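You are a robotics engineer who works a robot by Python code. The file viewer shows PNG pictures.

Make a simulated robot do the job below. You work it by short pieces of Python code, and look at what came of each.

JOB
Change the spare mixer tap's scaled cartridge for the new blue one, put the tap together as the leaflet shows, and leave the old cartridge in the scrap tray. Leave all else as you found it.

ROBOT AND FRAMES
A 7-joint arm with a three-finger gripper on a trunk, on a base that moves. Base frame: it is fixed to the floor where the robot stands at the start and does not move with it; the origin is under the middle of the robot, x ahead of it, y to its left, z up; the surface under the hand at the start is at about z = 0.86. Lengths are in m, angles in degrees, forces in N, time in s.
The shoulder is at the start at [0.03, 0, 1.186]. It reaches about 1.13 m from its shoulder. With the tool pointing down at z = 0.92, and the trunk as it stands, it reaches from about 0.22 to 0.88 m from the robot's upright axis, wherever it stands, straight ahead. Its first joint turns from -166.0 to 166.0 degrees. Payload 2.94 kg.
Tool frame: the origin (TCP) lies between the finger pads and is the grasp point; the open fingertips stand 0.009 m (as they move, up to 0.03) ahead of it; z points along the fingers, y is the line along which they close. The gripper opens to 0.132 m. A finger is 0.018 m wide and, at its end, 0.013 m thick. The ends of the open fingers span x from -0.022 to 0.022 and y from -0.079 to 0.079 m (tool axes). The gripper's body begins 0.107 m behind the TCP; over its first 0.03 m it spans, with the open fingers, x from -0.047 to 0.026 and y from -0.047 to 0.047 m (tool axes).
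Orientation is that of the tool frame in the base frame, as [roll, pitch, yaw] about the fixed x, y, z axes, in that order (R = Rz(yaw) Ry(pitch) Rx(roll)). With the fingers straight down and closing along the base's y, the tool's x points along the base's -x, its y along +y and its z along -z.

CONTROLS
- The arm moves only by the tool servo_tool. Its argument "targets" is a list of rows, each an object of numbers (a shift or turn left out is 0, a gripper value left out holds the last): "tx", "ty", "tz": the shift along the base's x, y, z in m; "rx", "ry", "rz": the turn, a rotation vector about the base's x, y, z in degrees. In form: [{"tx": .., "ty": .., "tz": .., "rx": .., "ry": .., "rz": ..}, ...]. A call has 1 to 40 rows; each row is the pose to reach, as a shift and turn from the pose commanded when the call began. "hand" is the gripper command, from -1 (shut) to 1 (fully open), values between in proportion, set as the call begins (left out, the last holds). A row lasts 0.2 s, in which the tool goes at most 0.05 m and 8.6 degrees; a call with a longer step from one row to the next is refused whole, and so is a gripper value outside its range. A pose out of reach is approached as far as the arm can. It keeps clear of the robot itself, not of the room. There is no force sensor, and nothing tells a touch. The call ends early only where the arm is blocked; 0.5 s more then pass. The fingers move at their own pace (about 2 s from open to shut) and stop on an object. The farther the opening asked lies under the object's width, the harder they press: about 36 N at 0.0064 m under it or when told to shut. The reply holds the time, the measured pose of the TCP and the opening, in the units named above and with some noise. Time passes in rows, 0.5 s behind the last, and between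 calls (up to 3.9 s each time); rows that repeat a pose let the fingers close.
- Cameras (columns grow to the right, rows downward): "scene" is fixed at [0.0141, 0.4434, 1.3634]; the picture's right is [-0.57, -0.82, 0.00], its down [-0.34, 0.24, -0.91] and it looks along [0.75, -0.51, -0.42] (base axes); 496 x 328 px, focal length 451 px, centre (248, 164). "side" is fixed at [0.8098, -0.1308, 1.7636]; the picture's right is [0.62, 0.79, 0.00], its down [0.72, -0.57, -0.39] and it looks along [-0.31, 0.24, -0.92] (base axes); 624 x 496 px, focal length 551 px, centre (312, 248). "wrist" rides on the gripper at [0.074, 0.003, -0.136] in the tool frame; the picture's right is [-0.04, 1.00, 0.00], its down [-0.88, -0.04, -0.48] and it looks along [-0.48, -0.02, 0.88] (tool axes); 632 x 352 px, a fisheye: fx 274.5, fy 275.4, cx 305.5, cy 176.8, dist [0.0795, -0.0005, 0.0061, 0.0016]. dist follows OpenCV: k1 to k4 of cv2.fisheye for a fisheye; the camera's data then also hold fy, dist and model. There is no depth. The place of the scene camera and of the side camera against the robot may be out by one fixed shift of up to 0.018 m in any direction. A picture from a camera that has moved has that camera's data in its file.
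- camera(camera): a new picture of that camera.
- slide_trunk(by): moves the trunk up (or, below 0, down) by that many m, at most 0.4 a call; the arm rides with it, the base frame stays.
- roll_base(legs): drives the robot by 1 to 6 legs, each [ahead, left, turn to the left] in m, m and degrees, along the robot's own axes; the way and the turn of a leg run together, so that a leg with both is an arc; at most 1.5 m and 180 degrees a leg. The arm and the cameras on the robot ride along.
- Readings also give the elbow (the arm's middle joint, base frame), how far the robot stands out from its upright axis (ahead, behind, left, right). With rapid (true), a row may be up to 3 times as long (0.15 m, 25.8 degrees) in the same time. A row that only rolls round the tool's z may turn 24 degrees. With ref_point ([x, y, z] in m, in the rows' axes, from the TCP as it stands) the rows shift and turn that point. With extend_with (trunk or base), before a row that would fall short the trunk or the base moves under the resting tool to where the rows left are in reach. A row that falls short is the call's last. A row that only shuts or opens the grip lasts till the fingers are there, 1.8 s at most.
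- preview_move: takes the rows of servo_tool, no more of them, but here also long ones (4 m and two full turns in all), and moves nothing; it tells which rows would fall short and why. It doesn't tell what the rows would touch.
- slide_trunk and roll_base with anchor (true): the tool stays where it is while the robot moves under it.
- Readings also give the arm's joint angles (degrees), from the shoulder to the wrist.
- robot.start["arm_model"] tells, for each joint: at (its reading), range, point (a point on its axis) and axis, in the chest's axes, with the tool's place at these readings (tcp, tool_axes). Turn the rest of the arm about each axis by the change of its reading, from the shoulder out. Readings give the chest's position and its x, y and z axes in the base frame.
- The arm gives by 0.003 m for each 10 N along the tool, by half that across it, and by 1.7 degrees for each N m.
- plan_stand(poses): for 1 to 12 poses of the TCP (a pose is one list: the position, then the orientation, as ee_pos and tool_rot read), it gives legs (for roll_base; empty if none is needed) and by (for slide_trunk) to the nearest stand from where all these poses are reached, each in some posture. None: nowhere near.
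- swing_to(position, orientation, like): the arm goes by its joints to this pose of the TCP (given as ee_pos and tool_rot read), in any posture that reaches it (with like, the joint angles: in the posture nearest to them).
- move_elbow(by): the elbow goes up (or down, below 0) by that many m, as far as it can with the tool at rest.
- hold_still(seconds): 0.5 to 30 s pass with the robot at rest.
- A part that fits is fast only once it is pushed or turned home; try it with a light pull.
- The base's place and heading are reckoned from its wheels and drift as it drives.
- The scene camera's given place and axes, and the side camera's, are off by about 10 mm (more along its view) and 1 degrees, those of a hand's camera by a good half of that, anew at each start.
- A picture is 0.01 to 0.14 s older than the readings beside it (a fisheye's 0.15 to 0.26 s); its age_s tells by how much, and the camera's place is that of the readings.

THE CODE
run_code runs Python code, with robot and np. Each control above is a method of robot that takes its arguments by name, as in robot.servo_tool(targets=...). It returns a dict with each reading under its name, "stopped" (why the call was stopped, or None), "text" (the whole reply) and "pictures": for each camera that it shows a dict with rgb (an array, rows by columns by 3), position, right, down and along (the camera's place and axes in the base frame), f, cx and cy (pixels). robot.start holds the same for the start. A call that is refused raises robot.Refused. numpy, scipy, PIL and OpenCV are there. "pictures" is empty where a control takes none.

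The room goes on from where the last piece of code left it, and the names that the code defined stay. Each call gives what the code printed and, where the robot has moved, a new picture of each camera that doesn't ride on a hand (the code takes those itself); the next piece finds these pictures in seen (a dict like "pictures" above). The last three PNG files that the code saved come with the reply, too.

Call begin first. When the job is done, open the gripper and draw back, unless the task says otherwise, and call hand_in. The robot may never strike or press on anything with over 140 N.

Request:
begin()

```text
The code runs in /workdir/runs/start0.
t: 0.0
ee_pos: [0.589, -0.0117, 1.1453]
tool_rot: [-179.9, -0.1, 180.0]
gripper_width: 0.1321
joint angles: [1.4, 8.3, 19.6, 91.8, 0.0, 60.1, -1.4]
elbow: [0.203, -0.0033, 1.585]
trunk travel left (down, up): [-0.25, 0.29]
robot x, y, heading: [0.0007, 0.002, 0.1]
stands out: [0.638, 0.27, 0.274, 0.27]
chest position: [0.0039, 0.0003, 1.1852]
chest axes: [[1.0, 0.0, -0.0043], [0.0, 1.0, -0.0008], [0.0043, 0.0008, 1.0]]
at 0 s; pictures: scene, side
```

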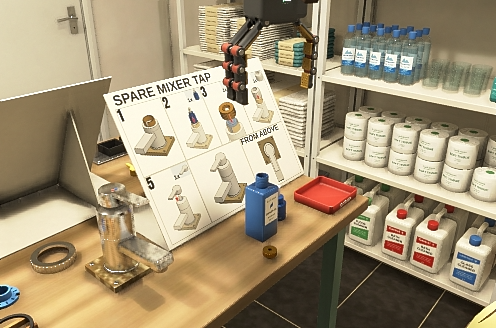

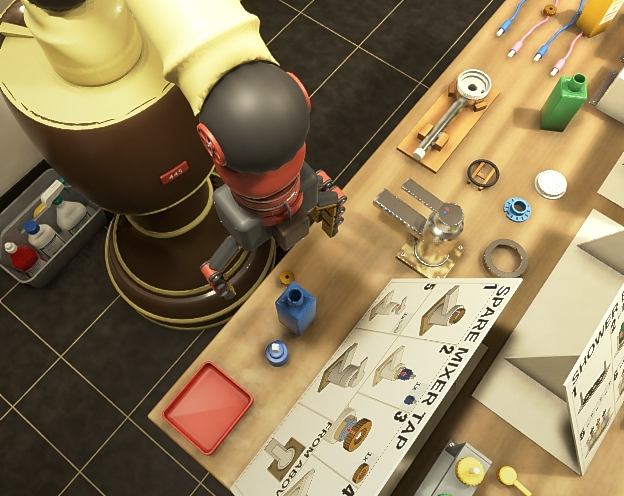

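```python
from PIL import Image
import cv2, json
def save(p,name,s=2,crop=None):
    im=Image.fromarray(p['rgb'] if isinstance(p,dict) else p)
    if crop: im=im.crop(crop)
    im=im.resize((int(im.width*s),int(im.height*s)),Image.LANCZOS); im.save(name)
print(robot.start.keys())
print(robot.start['arm_model'])
r=robot.camera(camera='wrist')
print(r['text'])
w=r['pictures']['wrist']
print({k:v for k,v in w.items() if k!='rgb'})
save(w,'w.png',2)
save(robot.start['pictures']['scene'],'s.png',3)
save(robot.start['pictures']['side'],'d.png',2.5)
```

```text
dict_keys(['stopped', 'text', 't', 'ee_pos', 'tool_rot', 'gripper_width', 'joint angles', 'elbow', 'trunk travel left (down, up)', 'robot x, y, heading', 'stands out', 'chest position', 'chest axes', 'pictures', 'arm_model'])
{'at': [1.37, 8.31, 19.58, 91.83, 0.0, 60.1, -1.37], 'range': [[-164.0, 164.0], [-84.0, 118.0], [-26.0, 95.0], [2.0, 147.0], [-164.0, 164.0], [-115.0, 115.0], [-172.0, 172.0]], 'point': [[0.0256, -0.0009, -0.1768], [0.0249, -0.001, 0.0012], [0.0562, -0.002, 0.2226], [0.1968, -0.0055, 0.4014], [0.3322, -0.0087, 0.3726], [0.5765, -0.0144, 0.2345], [0.577, -0.0143, 0.1645]], 'axis': [[0.0043, 0.0008, -1.0], [0.0239, 0.9997, 0.0009], [0.0239, 0.9997, 0.0009], [0.0239, 0.9997, 0.0009], [0.8704, -0.0203, -0.492], [0.0239, 0.9997, 0.001], [0.0075, 0.0008, -1.0]], 'slides': [False, False, False, False, False, False, False], 'tcp': [0.5785, -0.0142, -0.0335], 'tool_axes': [[-1.0, 0.0, -0.0075], [0.0, 1.0, 0.0008], [0.0075, 0.0008, -1.0]]}
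taken
{'position': array([ 0.5145, -0.0077,  1.2821]), 'right': array([ 4.400e-02,  9.991e-01, -7.000e-04]), 'down': array([ 0.8798, -0.0384,  0.4737]), 'along': array([ 0.4733, -0.0215, -0.8806]), 'f': 274.5, 'cx': 305.5, 'cy': 176.8, 'fy': 275.4, 'dist': array([ 0.0795, -0.0005,  0.0061,  0.0016]), 'model': 'fisheye', 'age_s': 0.203}
at 0 s; pictures: w.png, s.png, d.png
```

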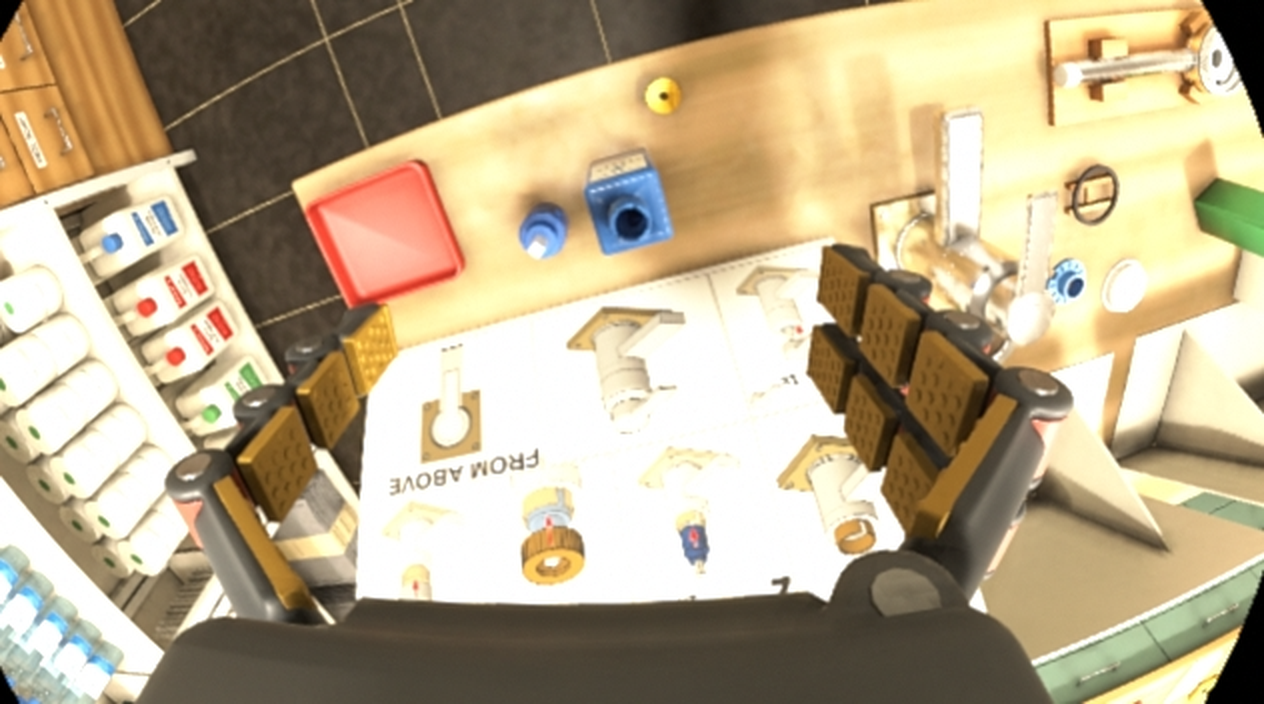

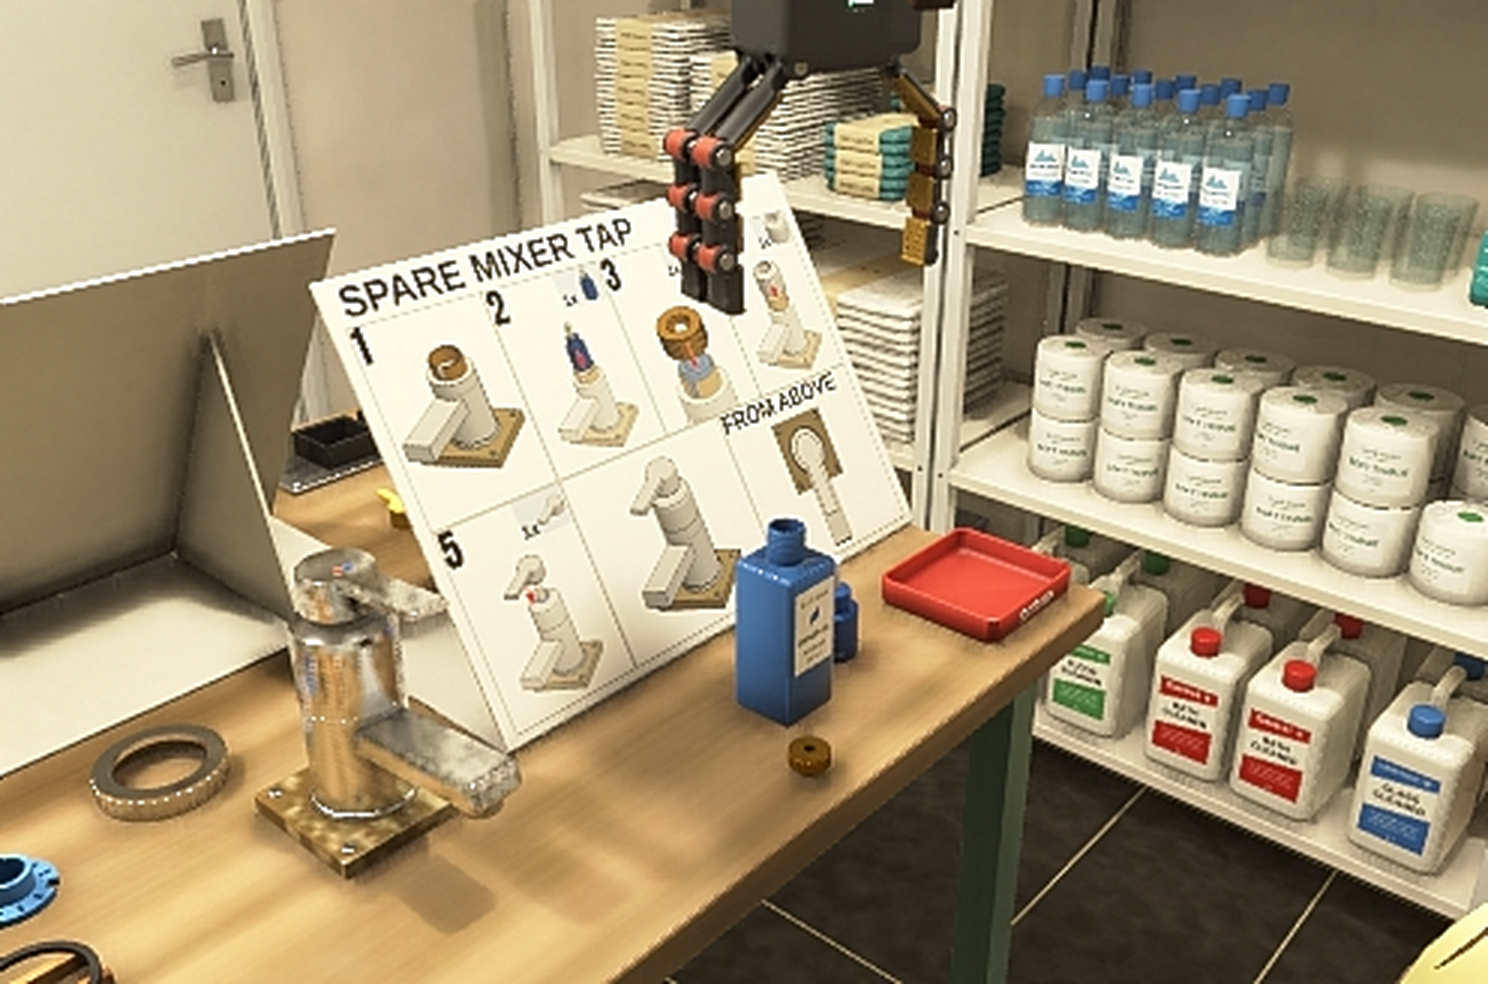

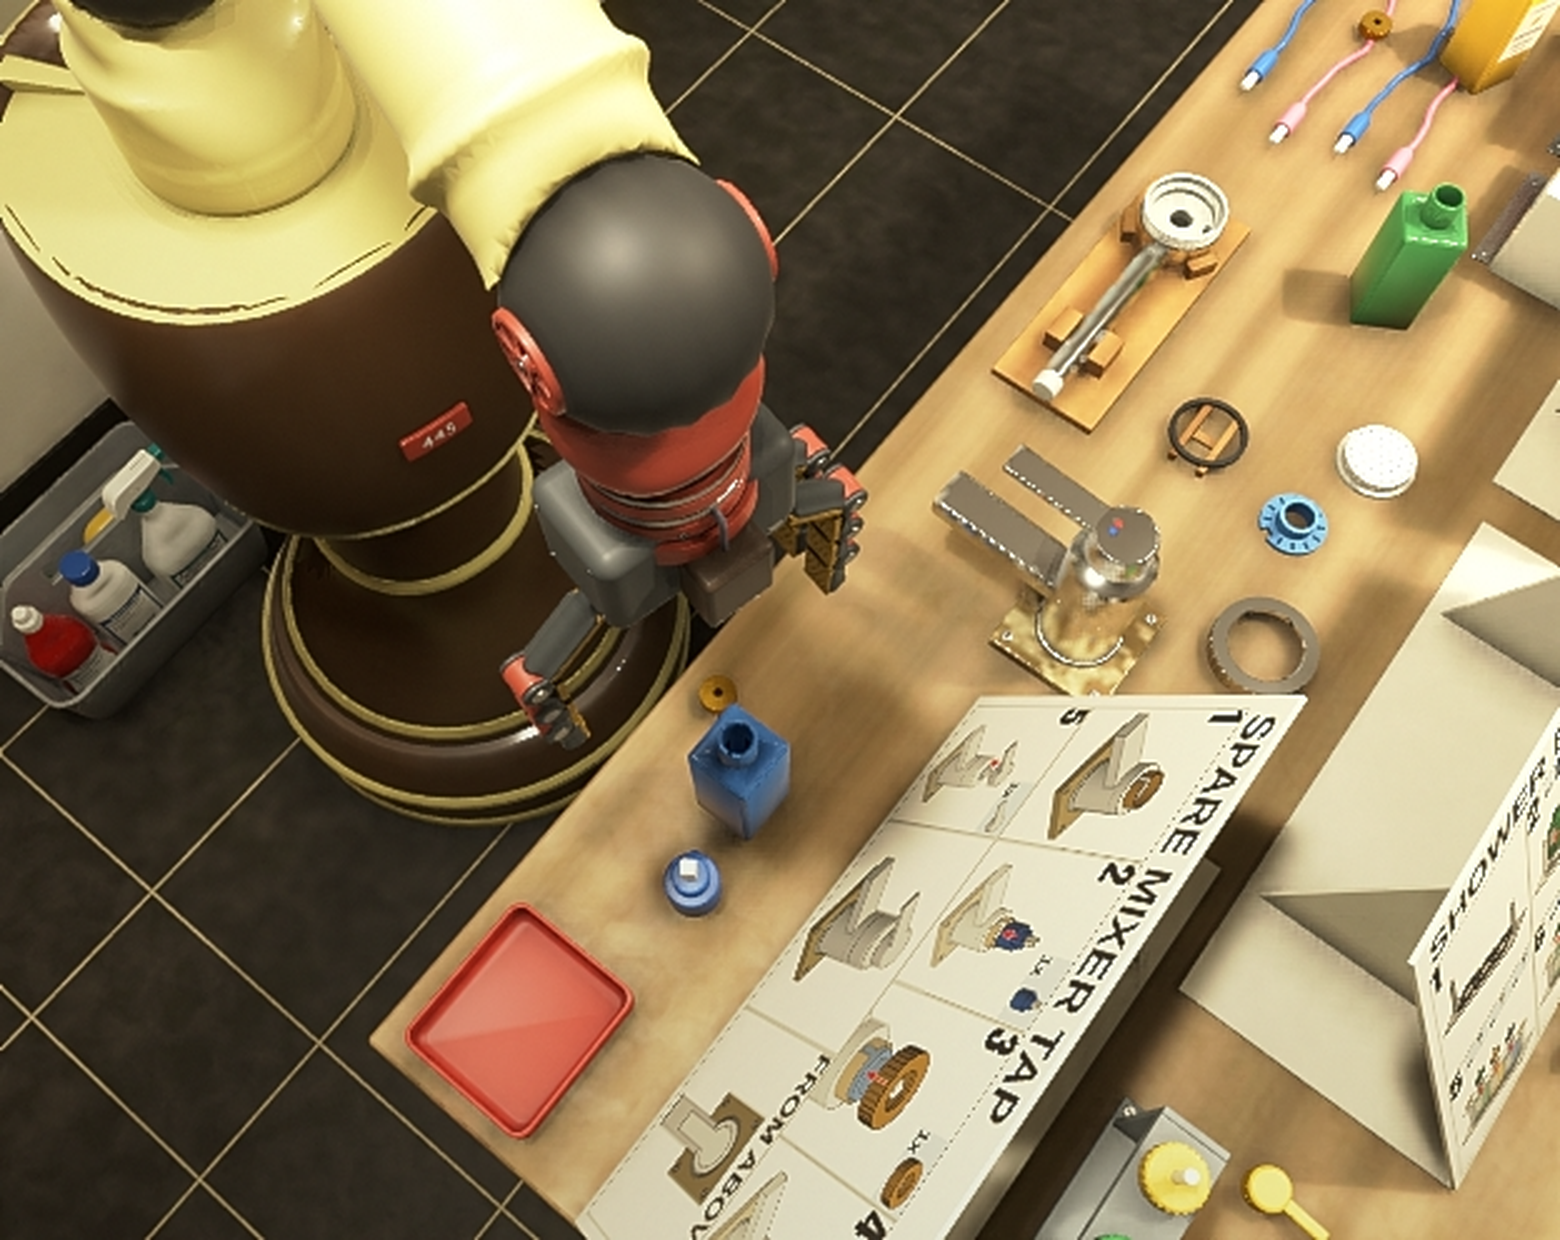

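```python
from scipy.spatial.transform import Rotation as Rot
def ray(p,u,v):
    x=(u-p['cx'])/p['f']; y=(v-p['cy'])/p.get('fy',p['f'])
    if p.get('model')=='fisheye':
        td=np.hypot(x,y); k=p['dist']; th=td
        for _ in range(20):
            th=th-(th*(1+k[0]*th**2+k[1]*th**4+k[2]*th**6+k[3]*th**8)-td)/(1+3*k[0]*th**2+5*k[1]*th**4+7*k[2]*th**6+9*k[3]*th**8)
        s=np.sin(th)/max(td,1e-9); d=np.array([x*s,y*s,np.cos(th)])
    else: d=np.array([x,y,1.]); d/=np.linalg.norm(d)
    d=d[0]*np.array(p['right'])+d[1]*np.array(p['down'])+d[2]*np.array(p['along'])
    return np.array(p['position'],float),d/np.linalg.norm(d)
def proj(p,P):
    P=np.asarray(P,float); q=P-np.array(p['position'])
    X=q@np.array(p['right']);Y=q@np.array(p['down']);Z=q@np.array(p['along'])
    if p.get('model')=='fisheye':
        r=np.hypot(X,Y); th=np.arctan2(r,Z); k=p['dist']
        td=th*(1+k[0]*th**2+k[1]*th**4+k[2]*th**6+k[3]*th**8); s=td/np.maximum(r,1e-9)
        return np.stack([p['cx']+p['f']*X*s,p['cy']+p['fy']*Y*s],-1)
    return np.stack([p['cx']+p['f']*X/Z,p['cy']+p['f']*Y/Z],-1)
def onz(p,u,v,z):
    o,d=ray(p,u,v); return o+d*(z-o[2])/d[2]
def tri(obs):
    A=np.zeros((3,3));b=np.zeros(3);R=[]
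    for p,u,v in obs:
        o,d=ray(p,u,v); M=np.eye(3)-np.outer(d,d); A+=M;b+=M@o;R.append((o,M))
    X=np.linalg.solve(A,b); return X,[round(float(np.linalg.norm(M@(X-o))),4) for o,M in R]
np.set_printoptions(precision=4,suppress=True)
S0=robot.start['pictures']['scene'];D0=robot.start['pictures']['side'];W0=w
print('lever top',tri([(S0,338/3,567/3),(D0,1122/2.5,533/2.5)]))
print('bottle top',tri([(S0,787/3,527/3),(D0,738/2.5,738/2.5),(W0,630/2,220/2)]))
print('cap',tri([(S0,810/3,747/3),(D0,718/2.5,692/2.5),(W0,664/2,96/2)]))
print('cart',tri([(D0,688/2.5,868/2.5),(W0,539/2,245/2)]))
print('leaflet TL',tri([(S0,312/3,284/3),(D0,1305/2.5,697/2.5)]))
print('leaflet BL',tri([(S0,508/3,752/3),(D0,978/2.5,697/2.5),(W0,833/2,238/2)]))
print('table corner',tri([(S0,1105/3,597/3),(D0,371/2.5,1042/2.5),(W0,294/2,182/2)]))
print('tray',onz(D0,520/2.5,1020/2.5,.865))
print('leaflet BR',onz(S0,912/3,522/3,.86))
```

```text
lever top (array([0.6476, 0.2607, 1.0323]), [0.0045, 0.0045])
bottle top (array([0.5955, 0.0043, 1.003 ]), [0.0081, 0.0028, 0.0101])
cap (array([0.5335, 0.0324, 0.8942]), [0.0062, 0.0009, 0.0071])
cart (array([ 0.6227, -0.0591,  0.9238]), [0.0028, 0.0028])
leaflet TL (array([0.7905, 0.2117, 1.142 ]), [0.0054, 0.0054])
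leaflet BL (array([0.643 , 0.1721, 0.8785]), [0.0108, 0.0017, 0.0111])
table corner (array([ 0.5759, -0.267 ,  0.8776]), [0.0057, 0.0059, 0.0093])
tray [ 0.623  -0.1926  0.865 ]
leaflet BR [ 0.7882 -0.2614  0.86  ]
at 0 s; pictures: none, as the robot has not moved
```

```python
def RPY(e): return Rot.from_euler('xyz',e,degrees=True)
class St: pass
st=St(); st.p=np.array(robot.start['ee_pos']); st.R=RPY([180,0,180]); st.last=None; st.hand=1
st.R=RPY(robot.start['tool_rot'])
def brief(r): 
    return f"t={r['t']} pos={np.array(r['ee_pos'])} rot={r['tool_rot']} w={r['gripper_width']} stop={r['stopped']} q={r['joint angles']}"
def sync(r): st.p=np.array(r['ee_pos']); st.R=RPY(r['tool_rot'])
def rows_for(wps,step=0.03,astep=6):
    rows=[];p0=st.p.copy();R0=st.R;pa,Ra=p0,R0
    for p,R in wps:
        p=np.array(p,float); dv=(R*Ra.inv()).as_rotvec()
        n=max(1,int(np.ceil(np.linalg.norm(p-pa)/step-1e-6)),int(np.ceil(np.degrees(np.linalg.norm(dv))/astep-1e-6)))
        for i in range(1,n+1):
            rows.append((pa+(p-pa)*i/n,Rot.from_rotvec(dv*i/n)*Ra))
        pa,Ra=p,R
    return rows
def torows(ch):
    out=[]
    for p,R in ch:
        t=p-st.p; v=np.degrees((R*st.R.inv()).as_rotvec())
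        out.append(dict(tx=float(t[0]),ty=float(t[1]),tz=float(t[2]),rx=float(v[0]),ry=float(v[1]),rz=float(v[2])))
    return out
def run_rows(rows,hand=None,quiet=False):
    i=0
    while i<len(rows):
        ch=[]
        while i<len(rows) and len(ch)<40 and (not ch or (rows[i][1]*st.R.inv()).magnitude()<np.radians(170)):
            ch.append(rows[i]); i+=1
        kw={}
        if hand is not None: kw['hand']=float(hand); st.hand=hand
        r=robot.servo_tool(targets=torows(ch),**kw); st.last=r
        st.p,st.R=ch[-1][0].copy(),ch[-1][1]
        if r['stopped']:
            print('STOPPED',r['text']); sync(r); return r
    e=np.array(r['ee_pos'])-st.p; er=np.degrees((RPY(r['tool_rot'])*st.R.inv()).as_rotvec())
    if not quiet: print(brief(r),'err mm',(e*1000).round(1),'deg',er.round(1))
    return r
def go(p=None,R=None,hand=None,step=0.03,astep=6,hold=1,quiet=False):
    p=st.p if p is None else np.array(p,float); R=st.R if R is None else R
    rows=rows_for([(p,R)],step,astep); rows+= [rows[-1]]*hold
    return run_rows(rows,hand,quiet)
def prev(p,R):
    r=robot.preview_move(targets=torows(rows_for([(p,R)],0.1,20))); print(r['text'])
def Rdown(yaw=0,tilt=0):
    # yaw about z; tilt>0: fingers lean toward the hand's forward (-tool x)
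    return Rot.from_euler('z',yaw,degrees=True)*Rot.from_euler('y',-tilt,degrees=True)*RPY([180,0,180])
def wrist(name=None,s=2,flip=True):
    p=robot.camera(camera='wrist')['pictures']['wrist']
    if name: save(p['rgb'][::-1,::-1].copy() if flip else p['rgb'],name,s)
    return p
R=Rdown(17,45); print(R.as_matrix())
prev([0.64,-0.04,1.15],R)
r=go([0.64,-0.04,1.15],R)
print(r['text'], r['pictures'].keys())
w1=wrist('w.png',2.5)
```

```text
[[-0.6762 -0.2924  0.6762]
 [-0.2067  0.9563  0.2067]
 [-0.7071  0.     -0.7071]]
every row is in reach
t=3.3 pos=[ 0.6387 -0.0404  1.1517] rot=[179.7, 45.0, -163.0] w=0.1321 stop=None q=[13.1, -17.5, 49.4, 96.6, 64.7, 23.4, -84.9] err mm [-1.3 -0.4  1.7] deg [0.2 0.1 0.2]
t: 3.3
ee_pos: [0.6387, -0.0404, 1.1517]
tool_rot: [179.7, 45.0, -163.0]
gripper_width: 0.1321
joint angles: [13.1, -17.5, 49.4, 96.6, 64.7, 23.4, -84.9]
elbow: [0.1126, -0.0223, 1.5663]
joints allow a turn about the tool's z of: [280.0, -110.0]
trunk travel left (down, up): [-0.25, 0.29]
robot x, y, heading: [0.0007, 0.002, 0.1]
stands out: [0.674, 0.27, 0.273, 0.27]
chest position: [0.004, -0.0004, 1.1861]
chest axes: [[1.0, 0.0, -0.0031], [0.0, 1.0, -0.0004], [0.0031, 0.0004, 1.0]] dict_keys([])
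at 3 s; pictures: scene, side, w.png
```

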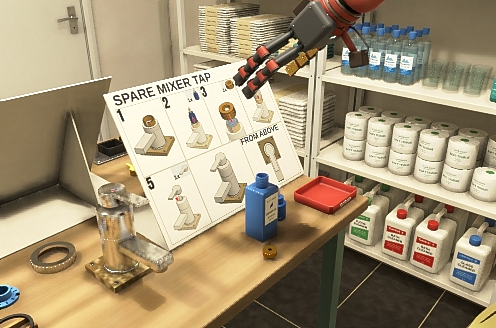

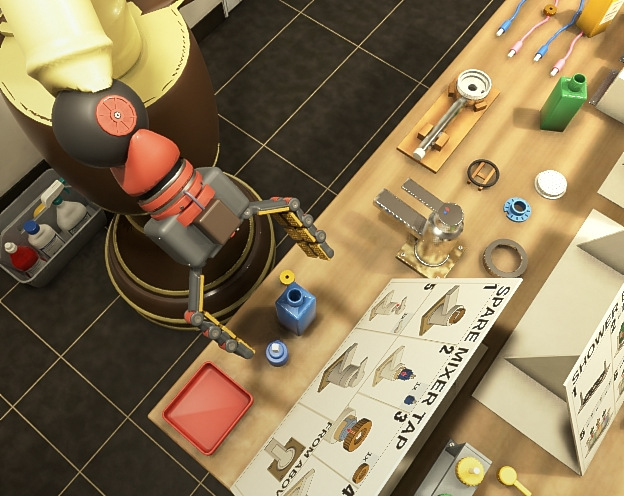

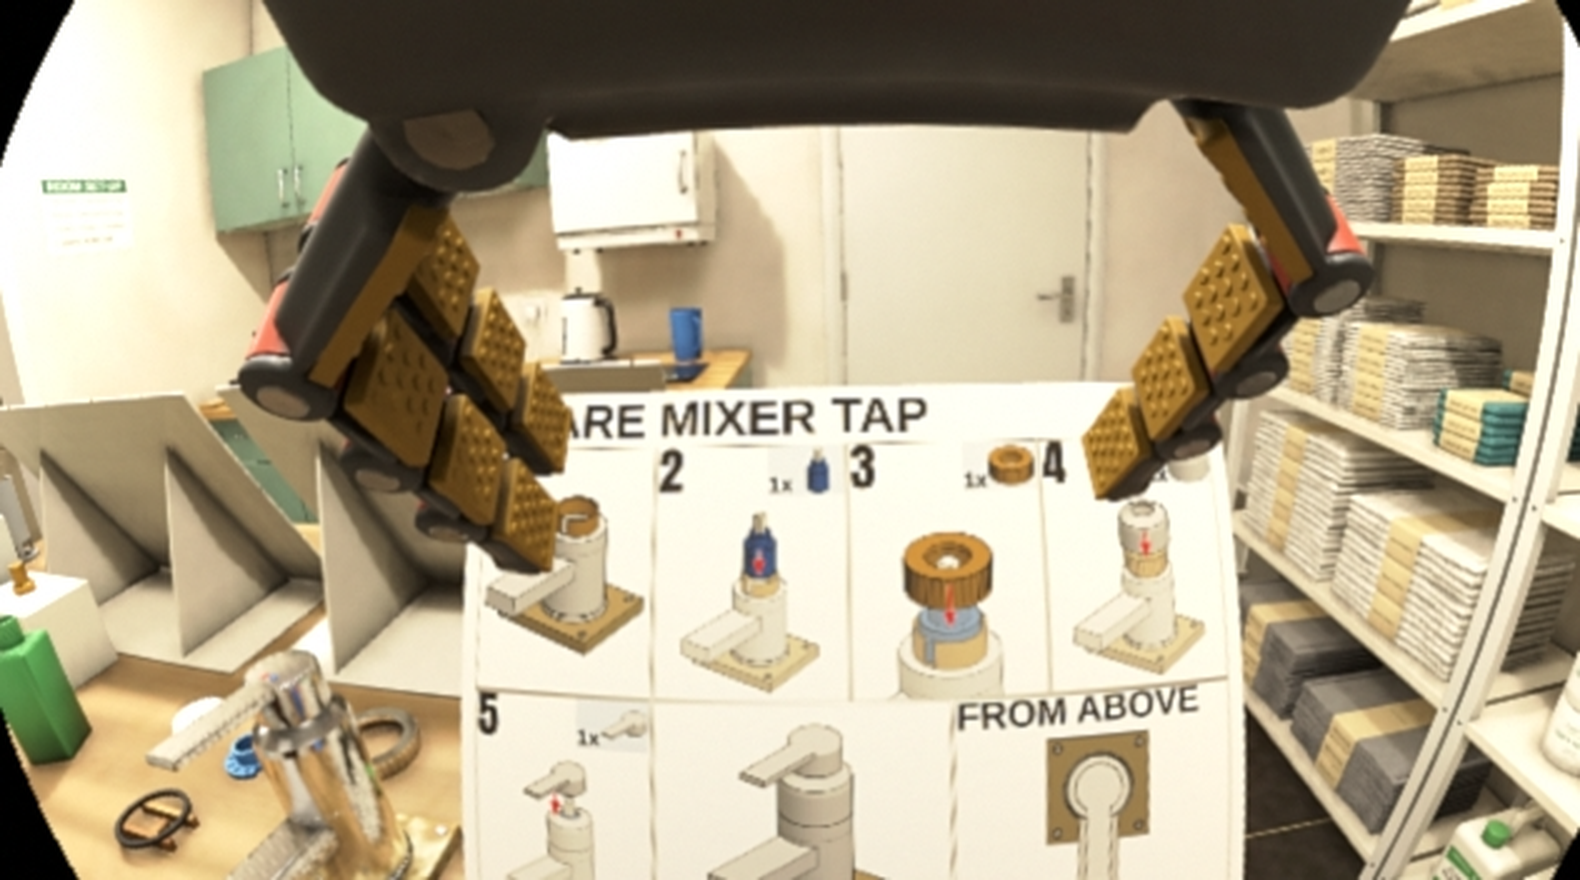

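```python
def fl(u,v,s=2.5): return (631-(u/s-0.5+0.5/s),351-(v/s-0.5+0.5/s))
TL=np.array([0.7905,0.2117,1.142]);BL=np.array([0.643,0.1721,0.8785]);BR=onz(S0,912/3,522/3,.878)
n=np.cross(BL-TL,BR-BL);n/=np.linalg.norm(n); print(n,BR)
def onplane(p,u,v,P,n):
    o,d=ray(p,u,v); return o+d*((P-o)@n)/(d@n)
pan={k:onplane(w1,*fl(*uv),TL,n) for k,uv in dict(p1=(570,570),p2=(755,580),p3=(950,580),p4=(1145,570),p5=(555,830),p6=(810,830),p7=(1095,810)).items()}
print(pan)
R=Rdown(16,40)
ims=[]
for k in ['p1','p2','p3','p4']:
    P=pan[k]+n*0.06+np.array([0,0,0.0])
    go(P,R)
    p=wrist(); ims.append(p)
    print(proj(p,pan[k]))
def crop(p,P,h=60,s=4,flip=True,hw=None):
    u,v=proj(p,P); hw=hw or h
    im=Image.fromarray(p['rgb']).crop((int(u-hw),int(v-h),int(u+hw),int(v+h))).resize((int(2*hw*s),int(2*h*s)),Image.LANCZOS)
    return np.array(im)[::-1,::-1] if flip else np.array(im)
cs=[crop(p,pan[k],95,4) for p,k in zip(ims,['p1','p2','p3','p4'])]
Image.fromarray(np.hstack(cs[:2])).save('a.png');Image.fromarray(np.hstack(cs[2:])).save('b.png')
```

```text
[-0.8313 -0.2399  0.5014] [ 0.7605 -0.2362  0.878 ]
{'p1': array([0.7532, 0.1243, 1.0383]), 'p2': array([0.7766, 0.0318, 1.0328]), 'p3': array([ 0.8014, -0.0616,  1.0293]), 'p4': array([ 0.8295, -0.1629,  1.0274]), 'p5': array([0.6858, 0.1163, 0.9228]), 'p6': array([ 0.723 , -0.0073,  0.9253]), 'p7': array([ 0.7616, -0.1458,  0.9231])}
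t=5.5 pos=[0.7021 0.1093 1.0692] rot=[-179.9, 40.2, -163.9] w=0.1321 stop=None q=[-6.9, 2.3, 39.9, 94.2, 59.1, 6.8, -66.0] err mm [-1.2 -0.7  0.8] deg [-0.  -0.2  0. ]
[304.0498 165.5675]
t=6.9 pos=[0.7251 0.0177 1.063 ] rot=[-179.9, 40.1, -163.8] w=0.1321 stop=None q=[3.4, 1.9, 46.2, 86.5, 62.3, 14.1, -76.8] err mm [-1.6  0.3  0.1] deg [-0.  -0.1  0.1]
[304.429  167.5267]
t=8.2 pos=[ 0.7489 -0.0762  1.0628] rot=[180.0, 40.1, -163.8] w=0.1321 stop=None q=[12.8, 6.4, 45.7, 80.0, 59.4, 21.3, -80.6] err mm [-2.6 -0.2  3.4] deg [ 0.  -0.1  0.2]
[305.8218 164.6928]
t=10.3 pos=[ 0.7776 -0.1816  1.0593] rot=[180.0, 40.1, -163.9] w=0.1321 stop=None q=[21.7, 15.2, 42.1, 71.1, 54.8, 28.9, -81.8] err mm [-2.  -4.3  1.8] deg [ 0.  -0.1  0.1]
[310.5178 165.3147]
at 10 s; pictures: scene, side, a.png, b.png
```

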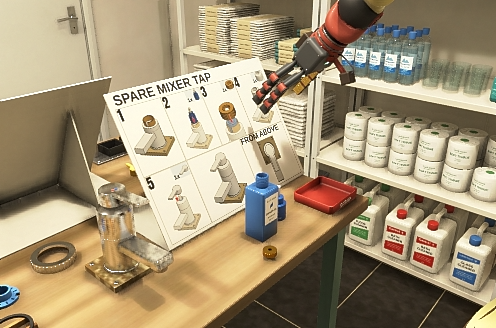

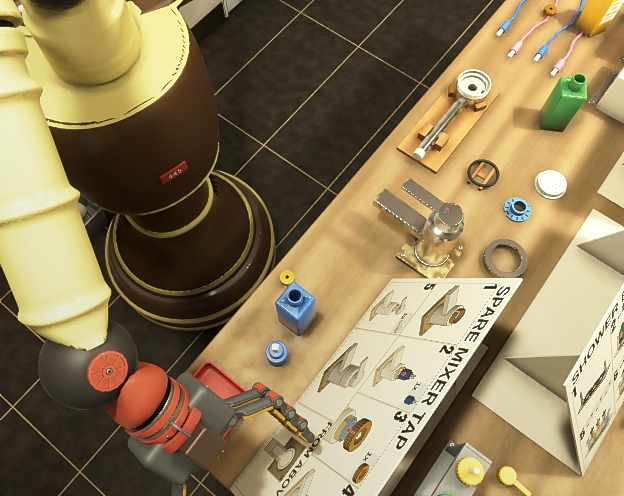

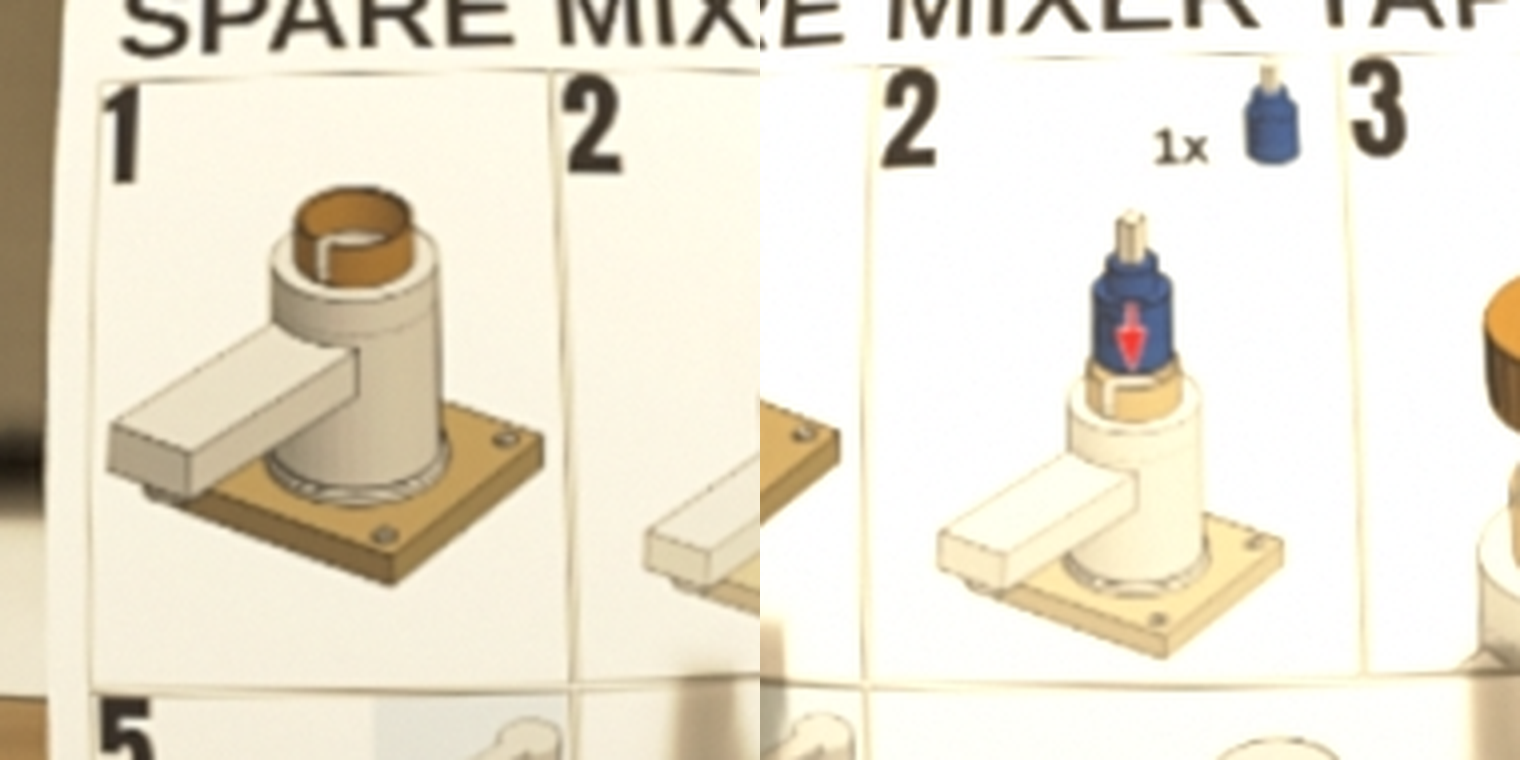

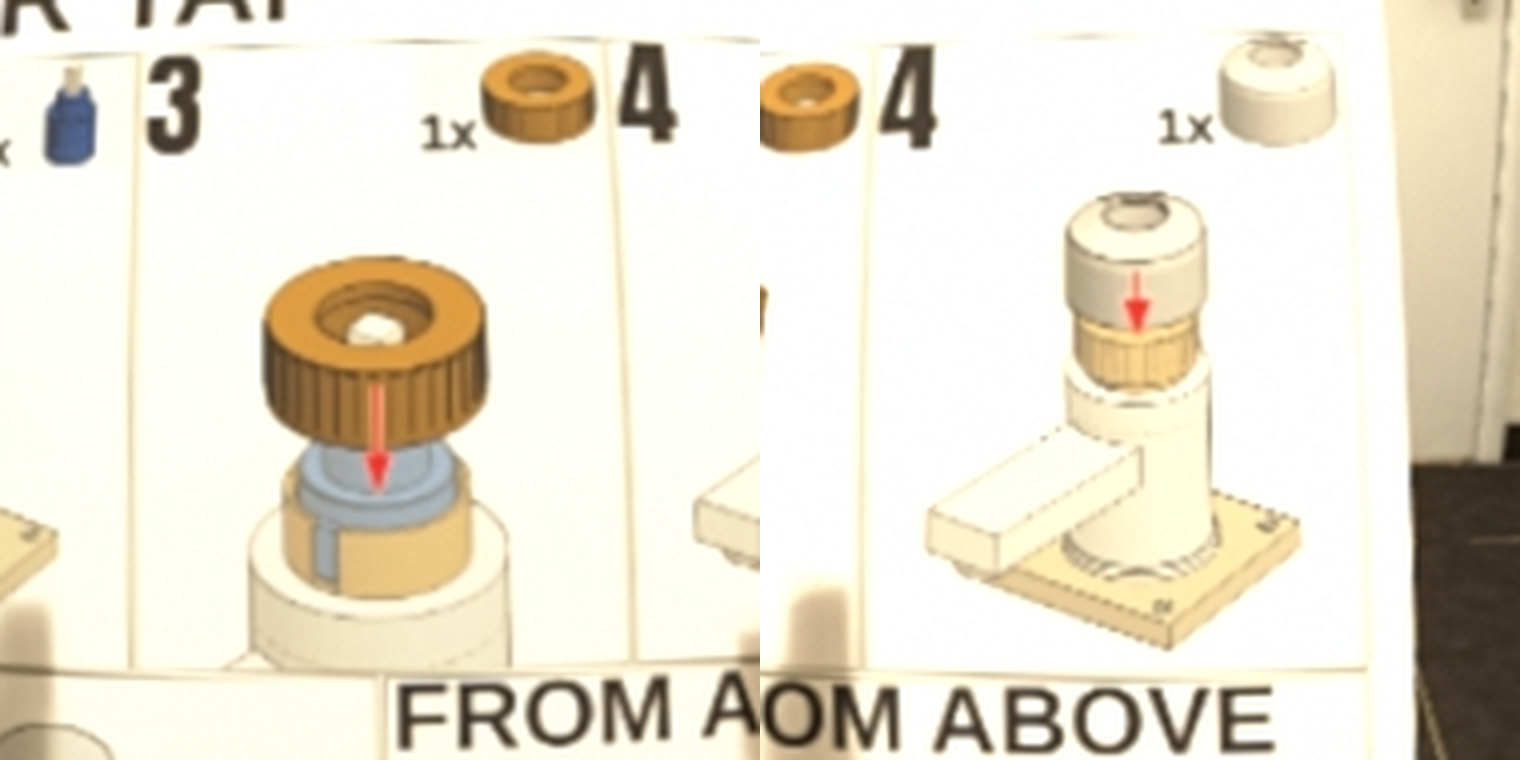

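```python
go([0.72,-0.15,1.10],Rdown(16,20))
go([0.70,-0.15,1.03],Rdown(16,10))
p7=wrist()
go([0.70,-0.15,1.08],Rdown(16,10))
go([0.67,0.04,1.08],Rdown(16,10))
go([0.675,0.04,1.05],Rdown(16,10))
p5=wrist()
Image.fromarray(np.hstack([crop(p5,pan['p5'],70,4),crop(p5,pan['p6'],70,4),crop(p7,pan['p7'],70,4)])).save('a.png')
save(p7['rgb'][::-1,::-1].copy(),'w.png',2.5)
```

```text
t=11.8 pos=[ 0.7163 -0.1517  1.1022] rot=[179.8, 20.1, -164.0] w=0.1321 stop=None q=[16.6, 15.9, 27.6, 78.2, 16.2, 42.3, -43.2] err mm [-3.7 -1.7  2.2] deg [ 0.2 -0.   0.1]
t=13.7 pos=[ 0.6982 -0.154   1.0324] rot=[179.8, 10.4, -163.9] w=0.1321 stop=None q=[15.3, 21.8, 27.9, 76.3, 7.9, 45.3, -36.5] err mm [-1.8 -4.   2.4] deg [ 0.3 -0.3  0.1]
t=14.5 pos=[ 0.7004 -0.1541  1.0818] rot=[179.7, 10.2, -164.0] w=0.1321 stop=None q=[15.2, 19.9, 25.6, 75.6, 7.3, 50.3, -35.4] err mm [ 0.4 -4.1  1.8] deg [ 0.3 -0.1  0.1]
t=16.5 pos=[0.6671 0.0406 1.083 ] rot=[179.9, 10.1, -163.9] w=0.1321 stop=None q=[-2.4, 12.0, 28.3, 84.4, 3.6, 45.1, -16.0] err mm [-2.9  0.6  3. ] deg [ 0.1 -0.1  0.1]
t=18.2 pos=[0.6746 0.0404 1.053 ] rot=[180.0, 10.1, -163.9] w=0.1321 stop=None q=[-2.4, 14.2, 29.5, 83.8, 3.6, 42.3, -16.1] err mm [-0.4  0.4  3. ] deg [ 0.  -0.1  0.1]
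at 18 s; pictures: scene, side, a.png, w.png
```

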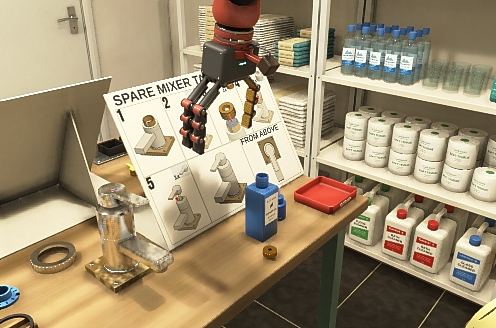

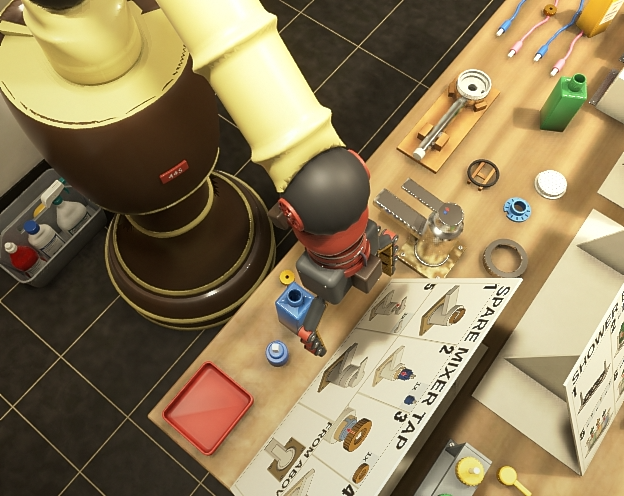

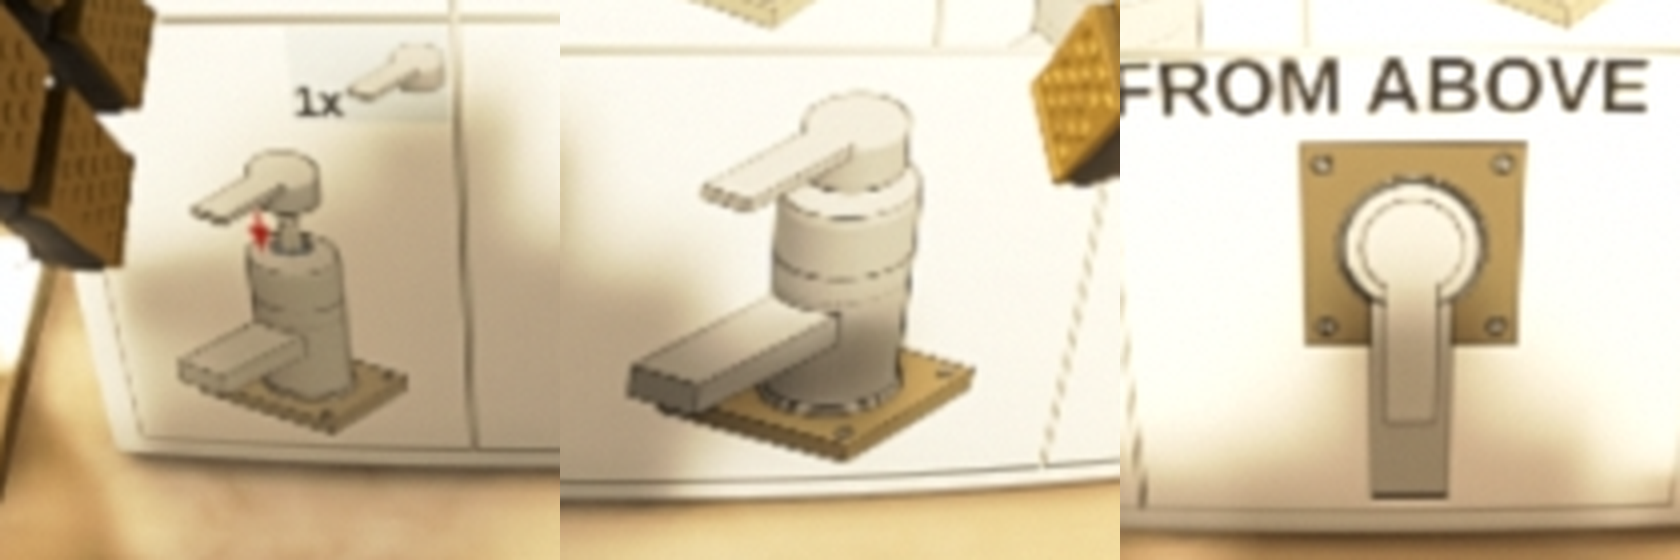

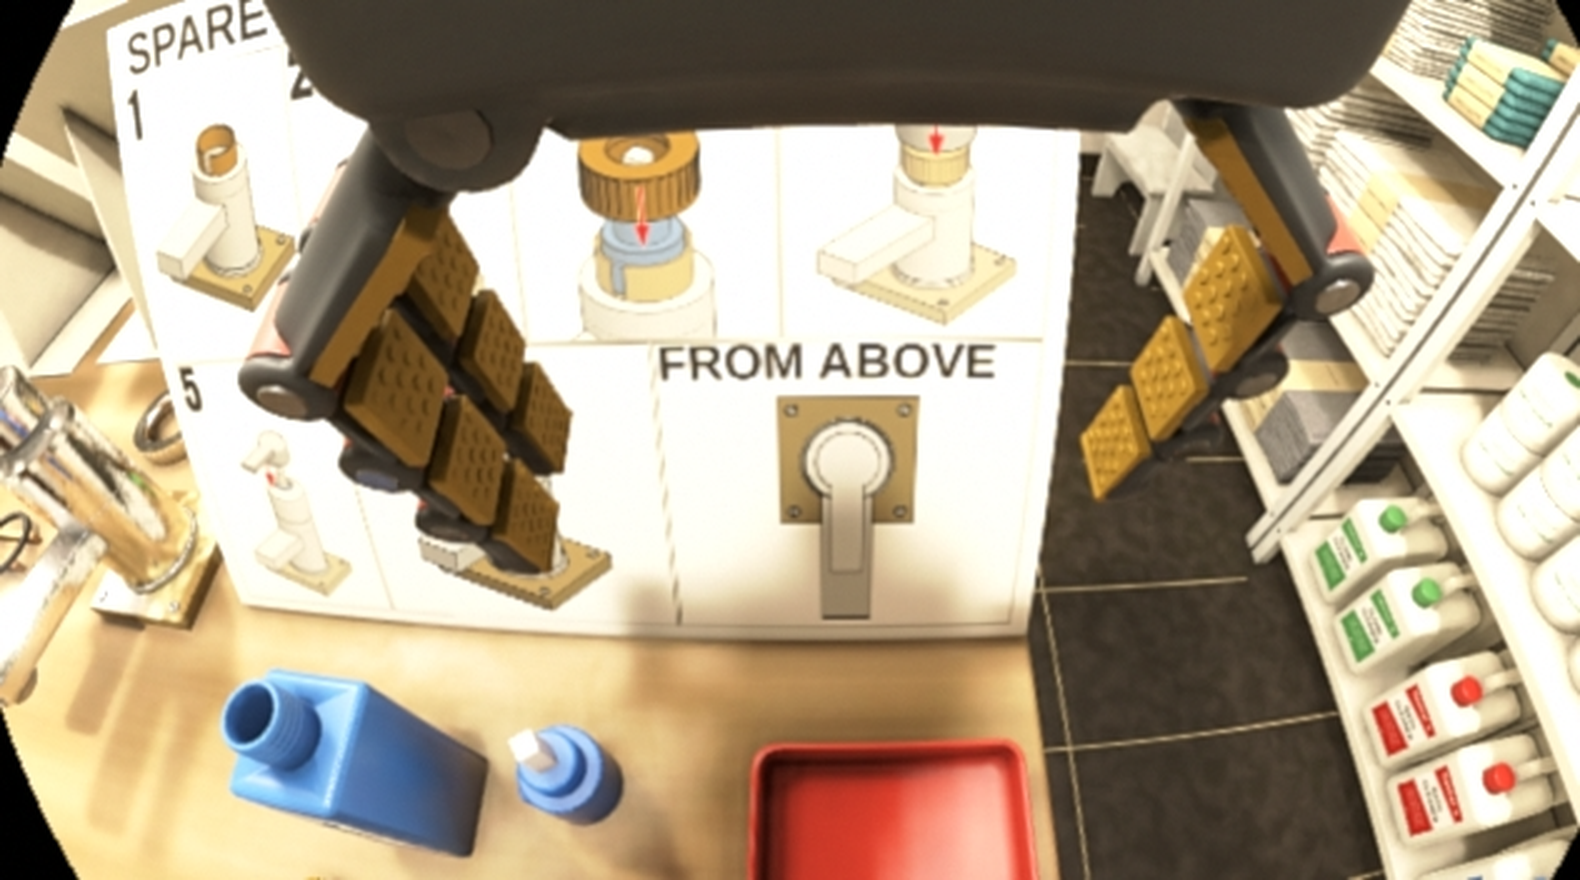

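```python
go([0.62,0.04,1.12],Rdown(0,0))
go([0.63,0.26,1.12],Rdown(0,0),hold=3)
t1=wrist()
go([0.63,0.26,1.07],hold=3)
t2=wrist('w.png',2.5)
go([0.70,0.26,1.09],hold=3)
t3=wrist('a.png',2.5)
save(t1['rgb'][::-1,::-1].copy(),'b.png',2.5)
```

```text
t=19.8 pos=[0.6167 0.0377 1.1239] rot=[180.0, -0.1, 179.9] w=0.1321 stop=None q=[-3.6, 10.5, 25.1, 84.7, 0.1, 59.6, 3.6] err mm [-3.3 -2.3  3.9] deg [ 0.   0.1 -0.1]
t=22.1 pos=[0.6273 0.2578 1.1226] rot=[180.0, 0.1, 179.9] w=0.1321 stop=None q=[-23.3, 19.6, 21.9, 74.6, 0.0, 63.5, 23.4] err mm [-2.7 -2.2  2.6] deg [-0.  -0.1 -0.1]
t=23.6 pos=[0.6269 0.2591 1.0713] rot=[180.0, 0.1, 179.9] w=0.1321 stop=None q=[-23.3, 21.0, 24.4, 76.0, 0.1, 58.2, 23.4] err mm [-3.1 -0.9  1.3] deg [-0.  -0.1 -0.1]
t=25.1 pos=[0.6974 0.2573 1.0932] rot=[180.0, 0.1, 179.9] w=0.1321 stop=None q=[-21.0, 30.8, 18.9, 63.8, 0.1, 66.1, 21.0] err mm [-2.6 -2.7  3.2] deg [-0.  -0.1 -0.1]
at 25 s; pictures: scene, side, w.png, a.png, b.png
```

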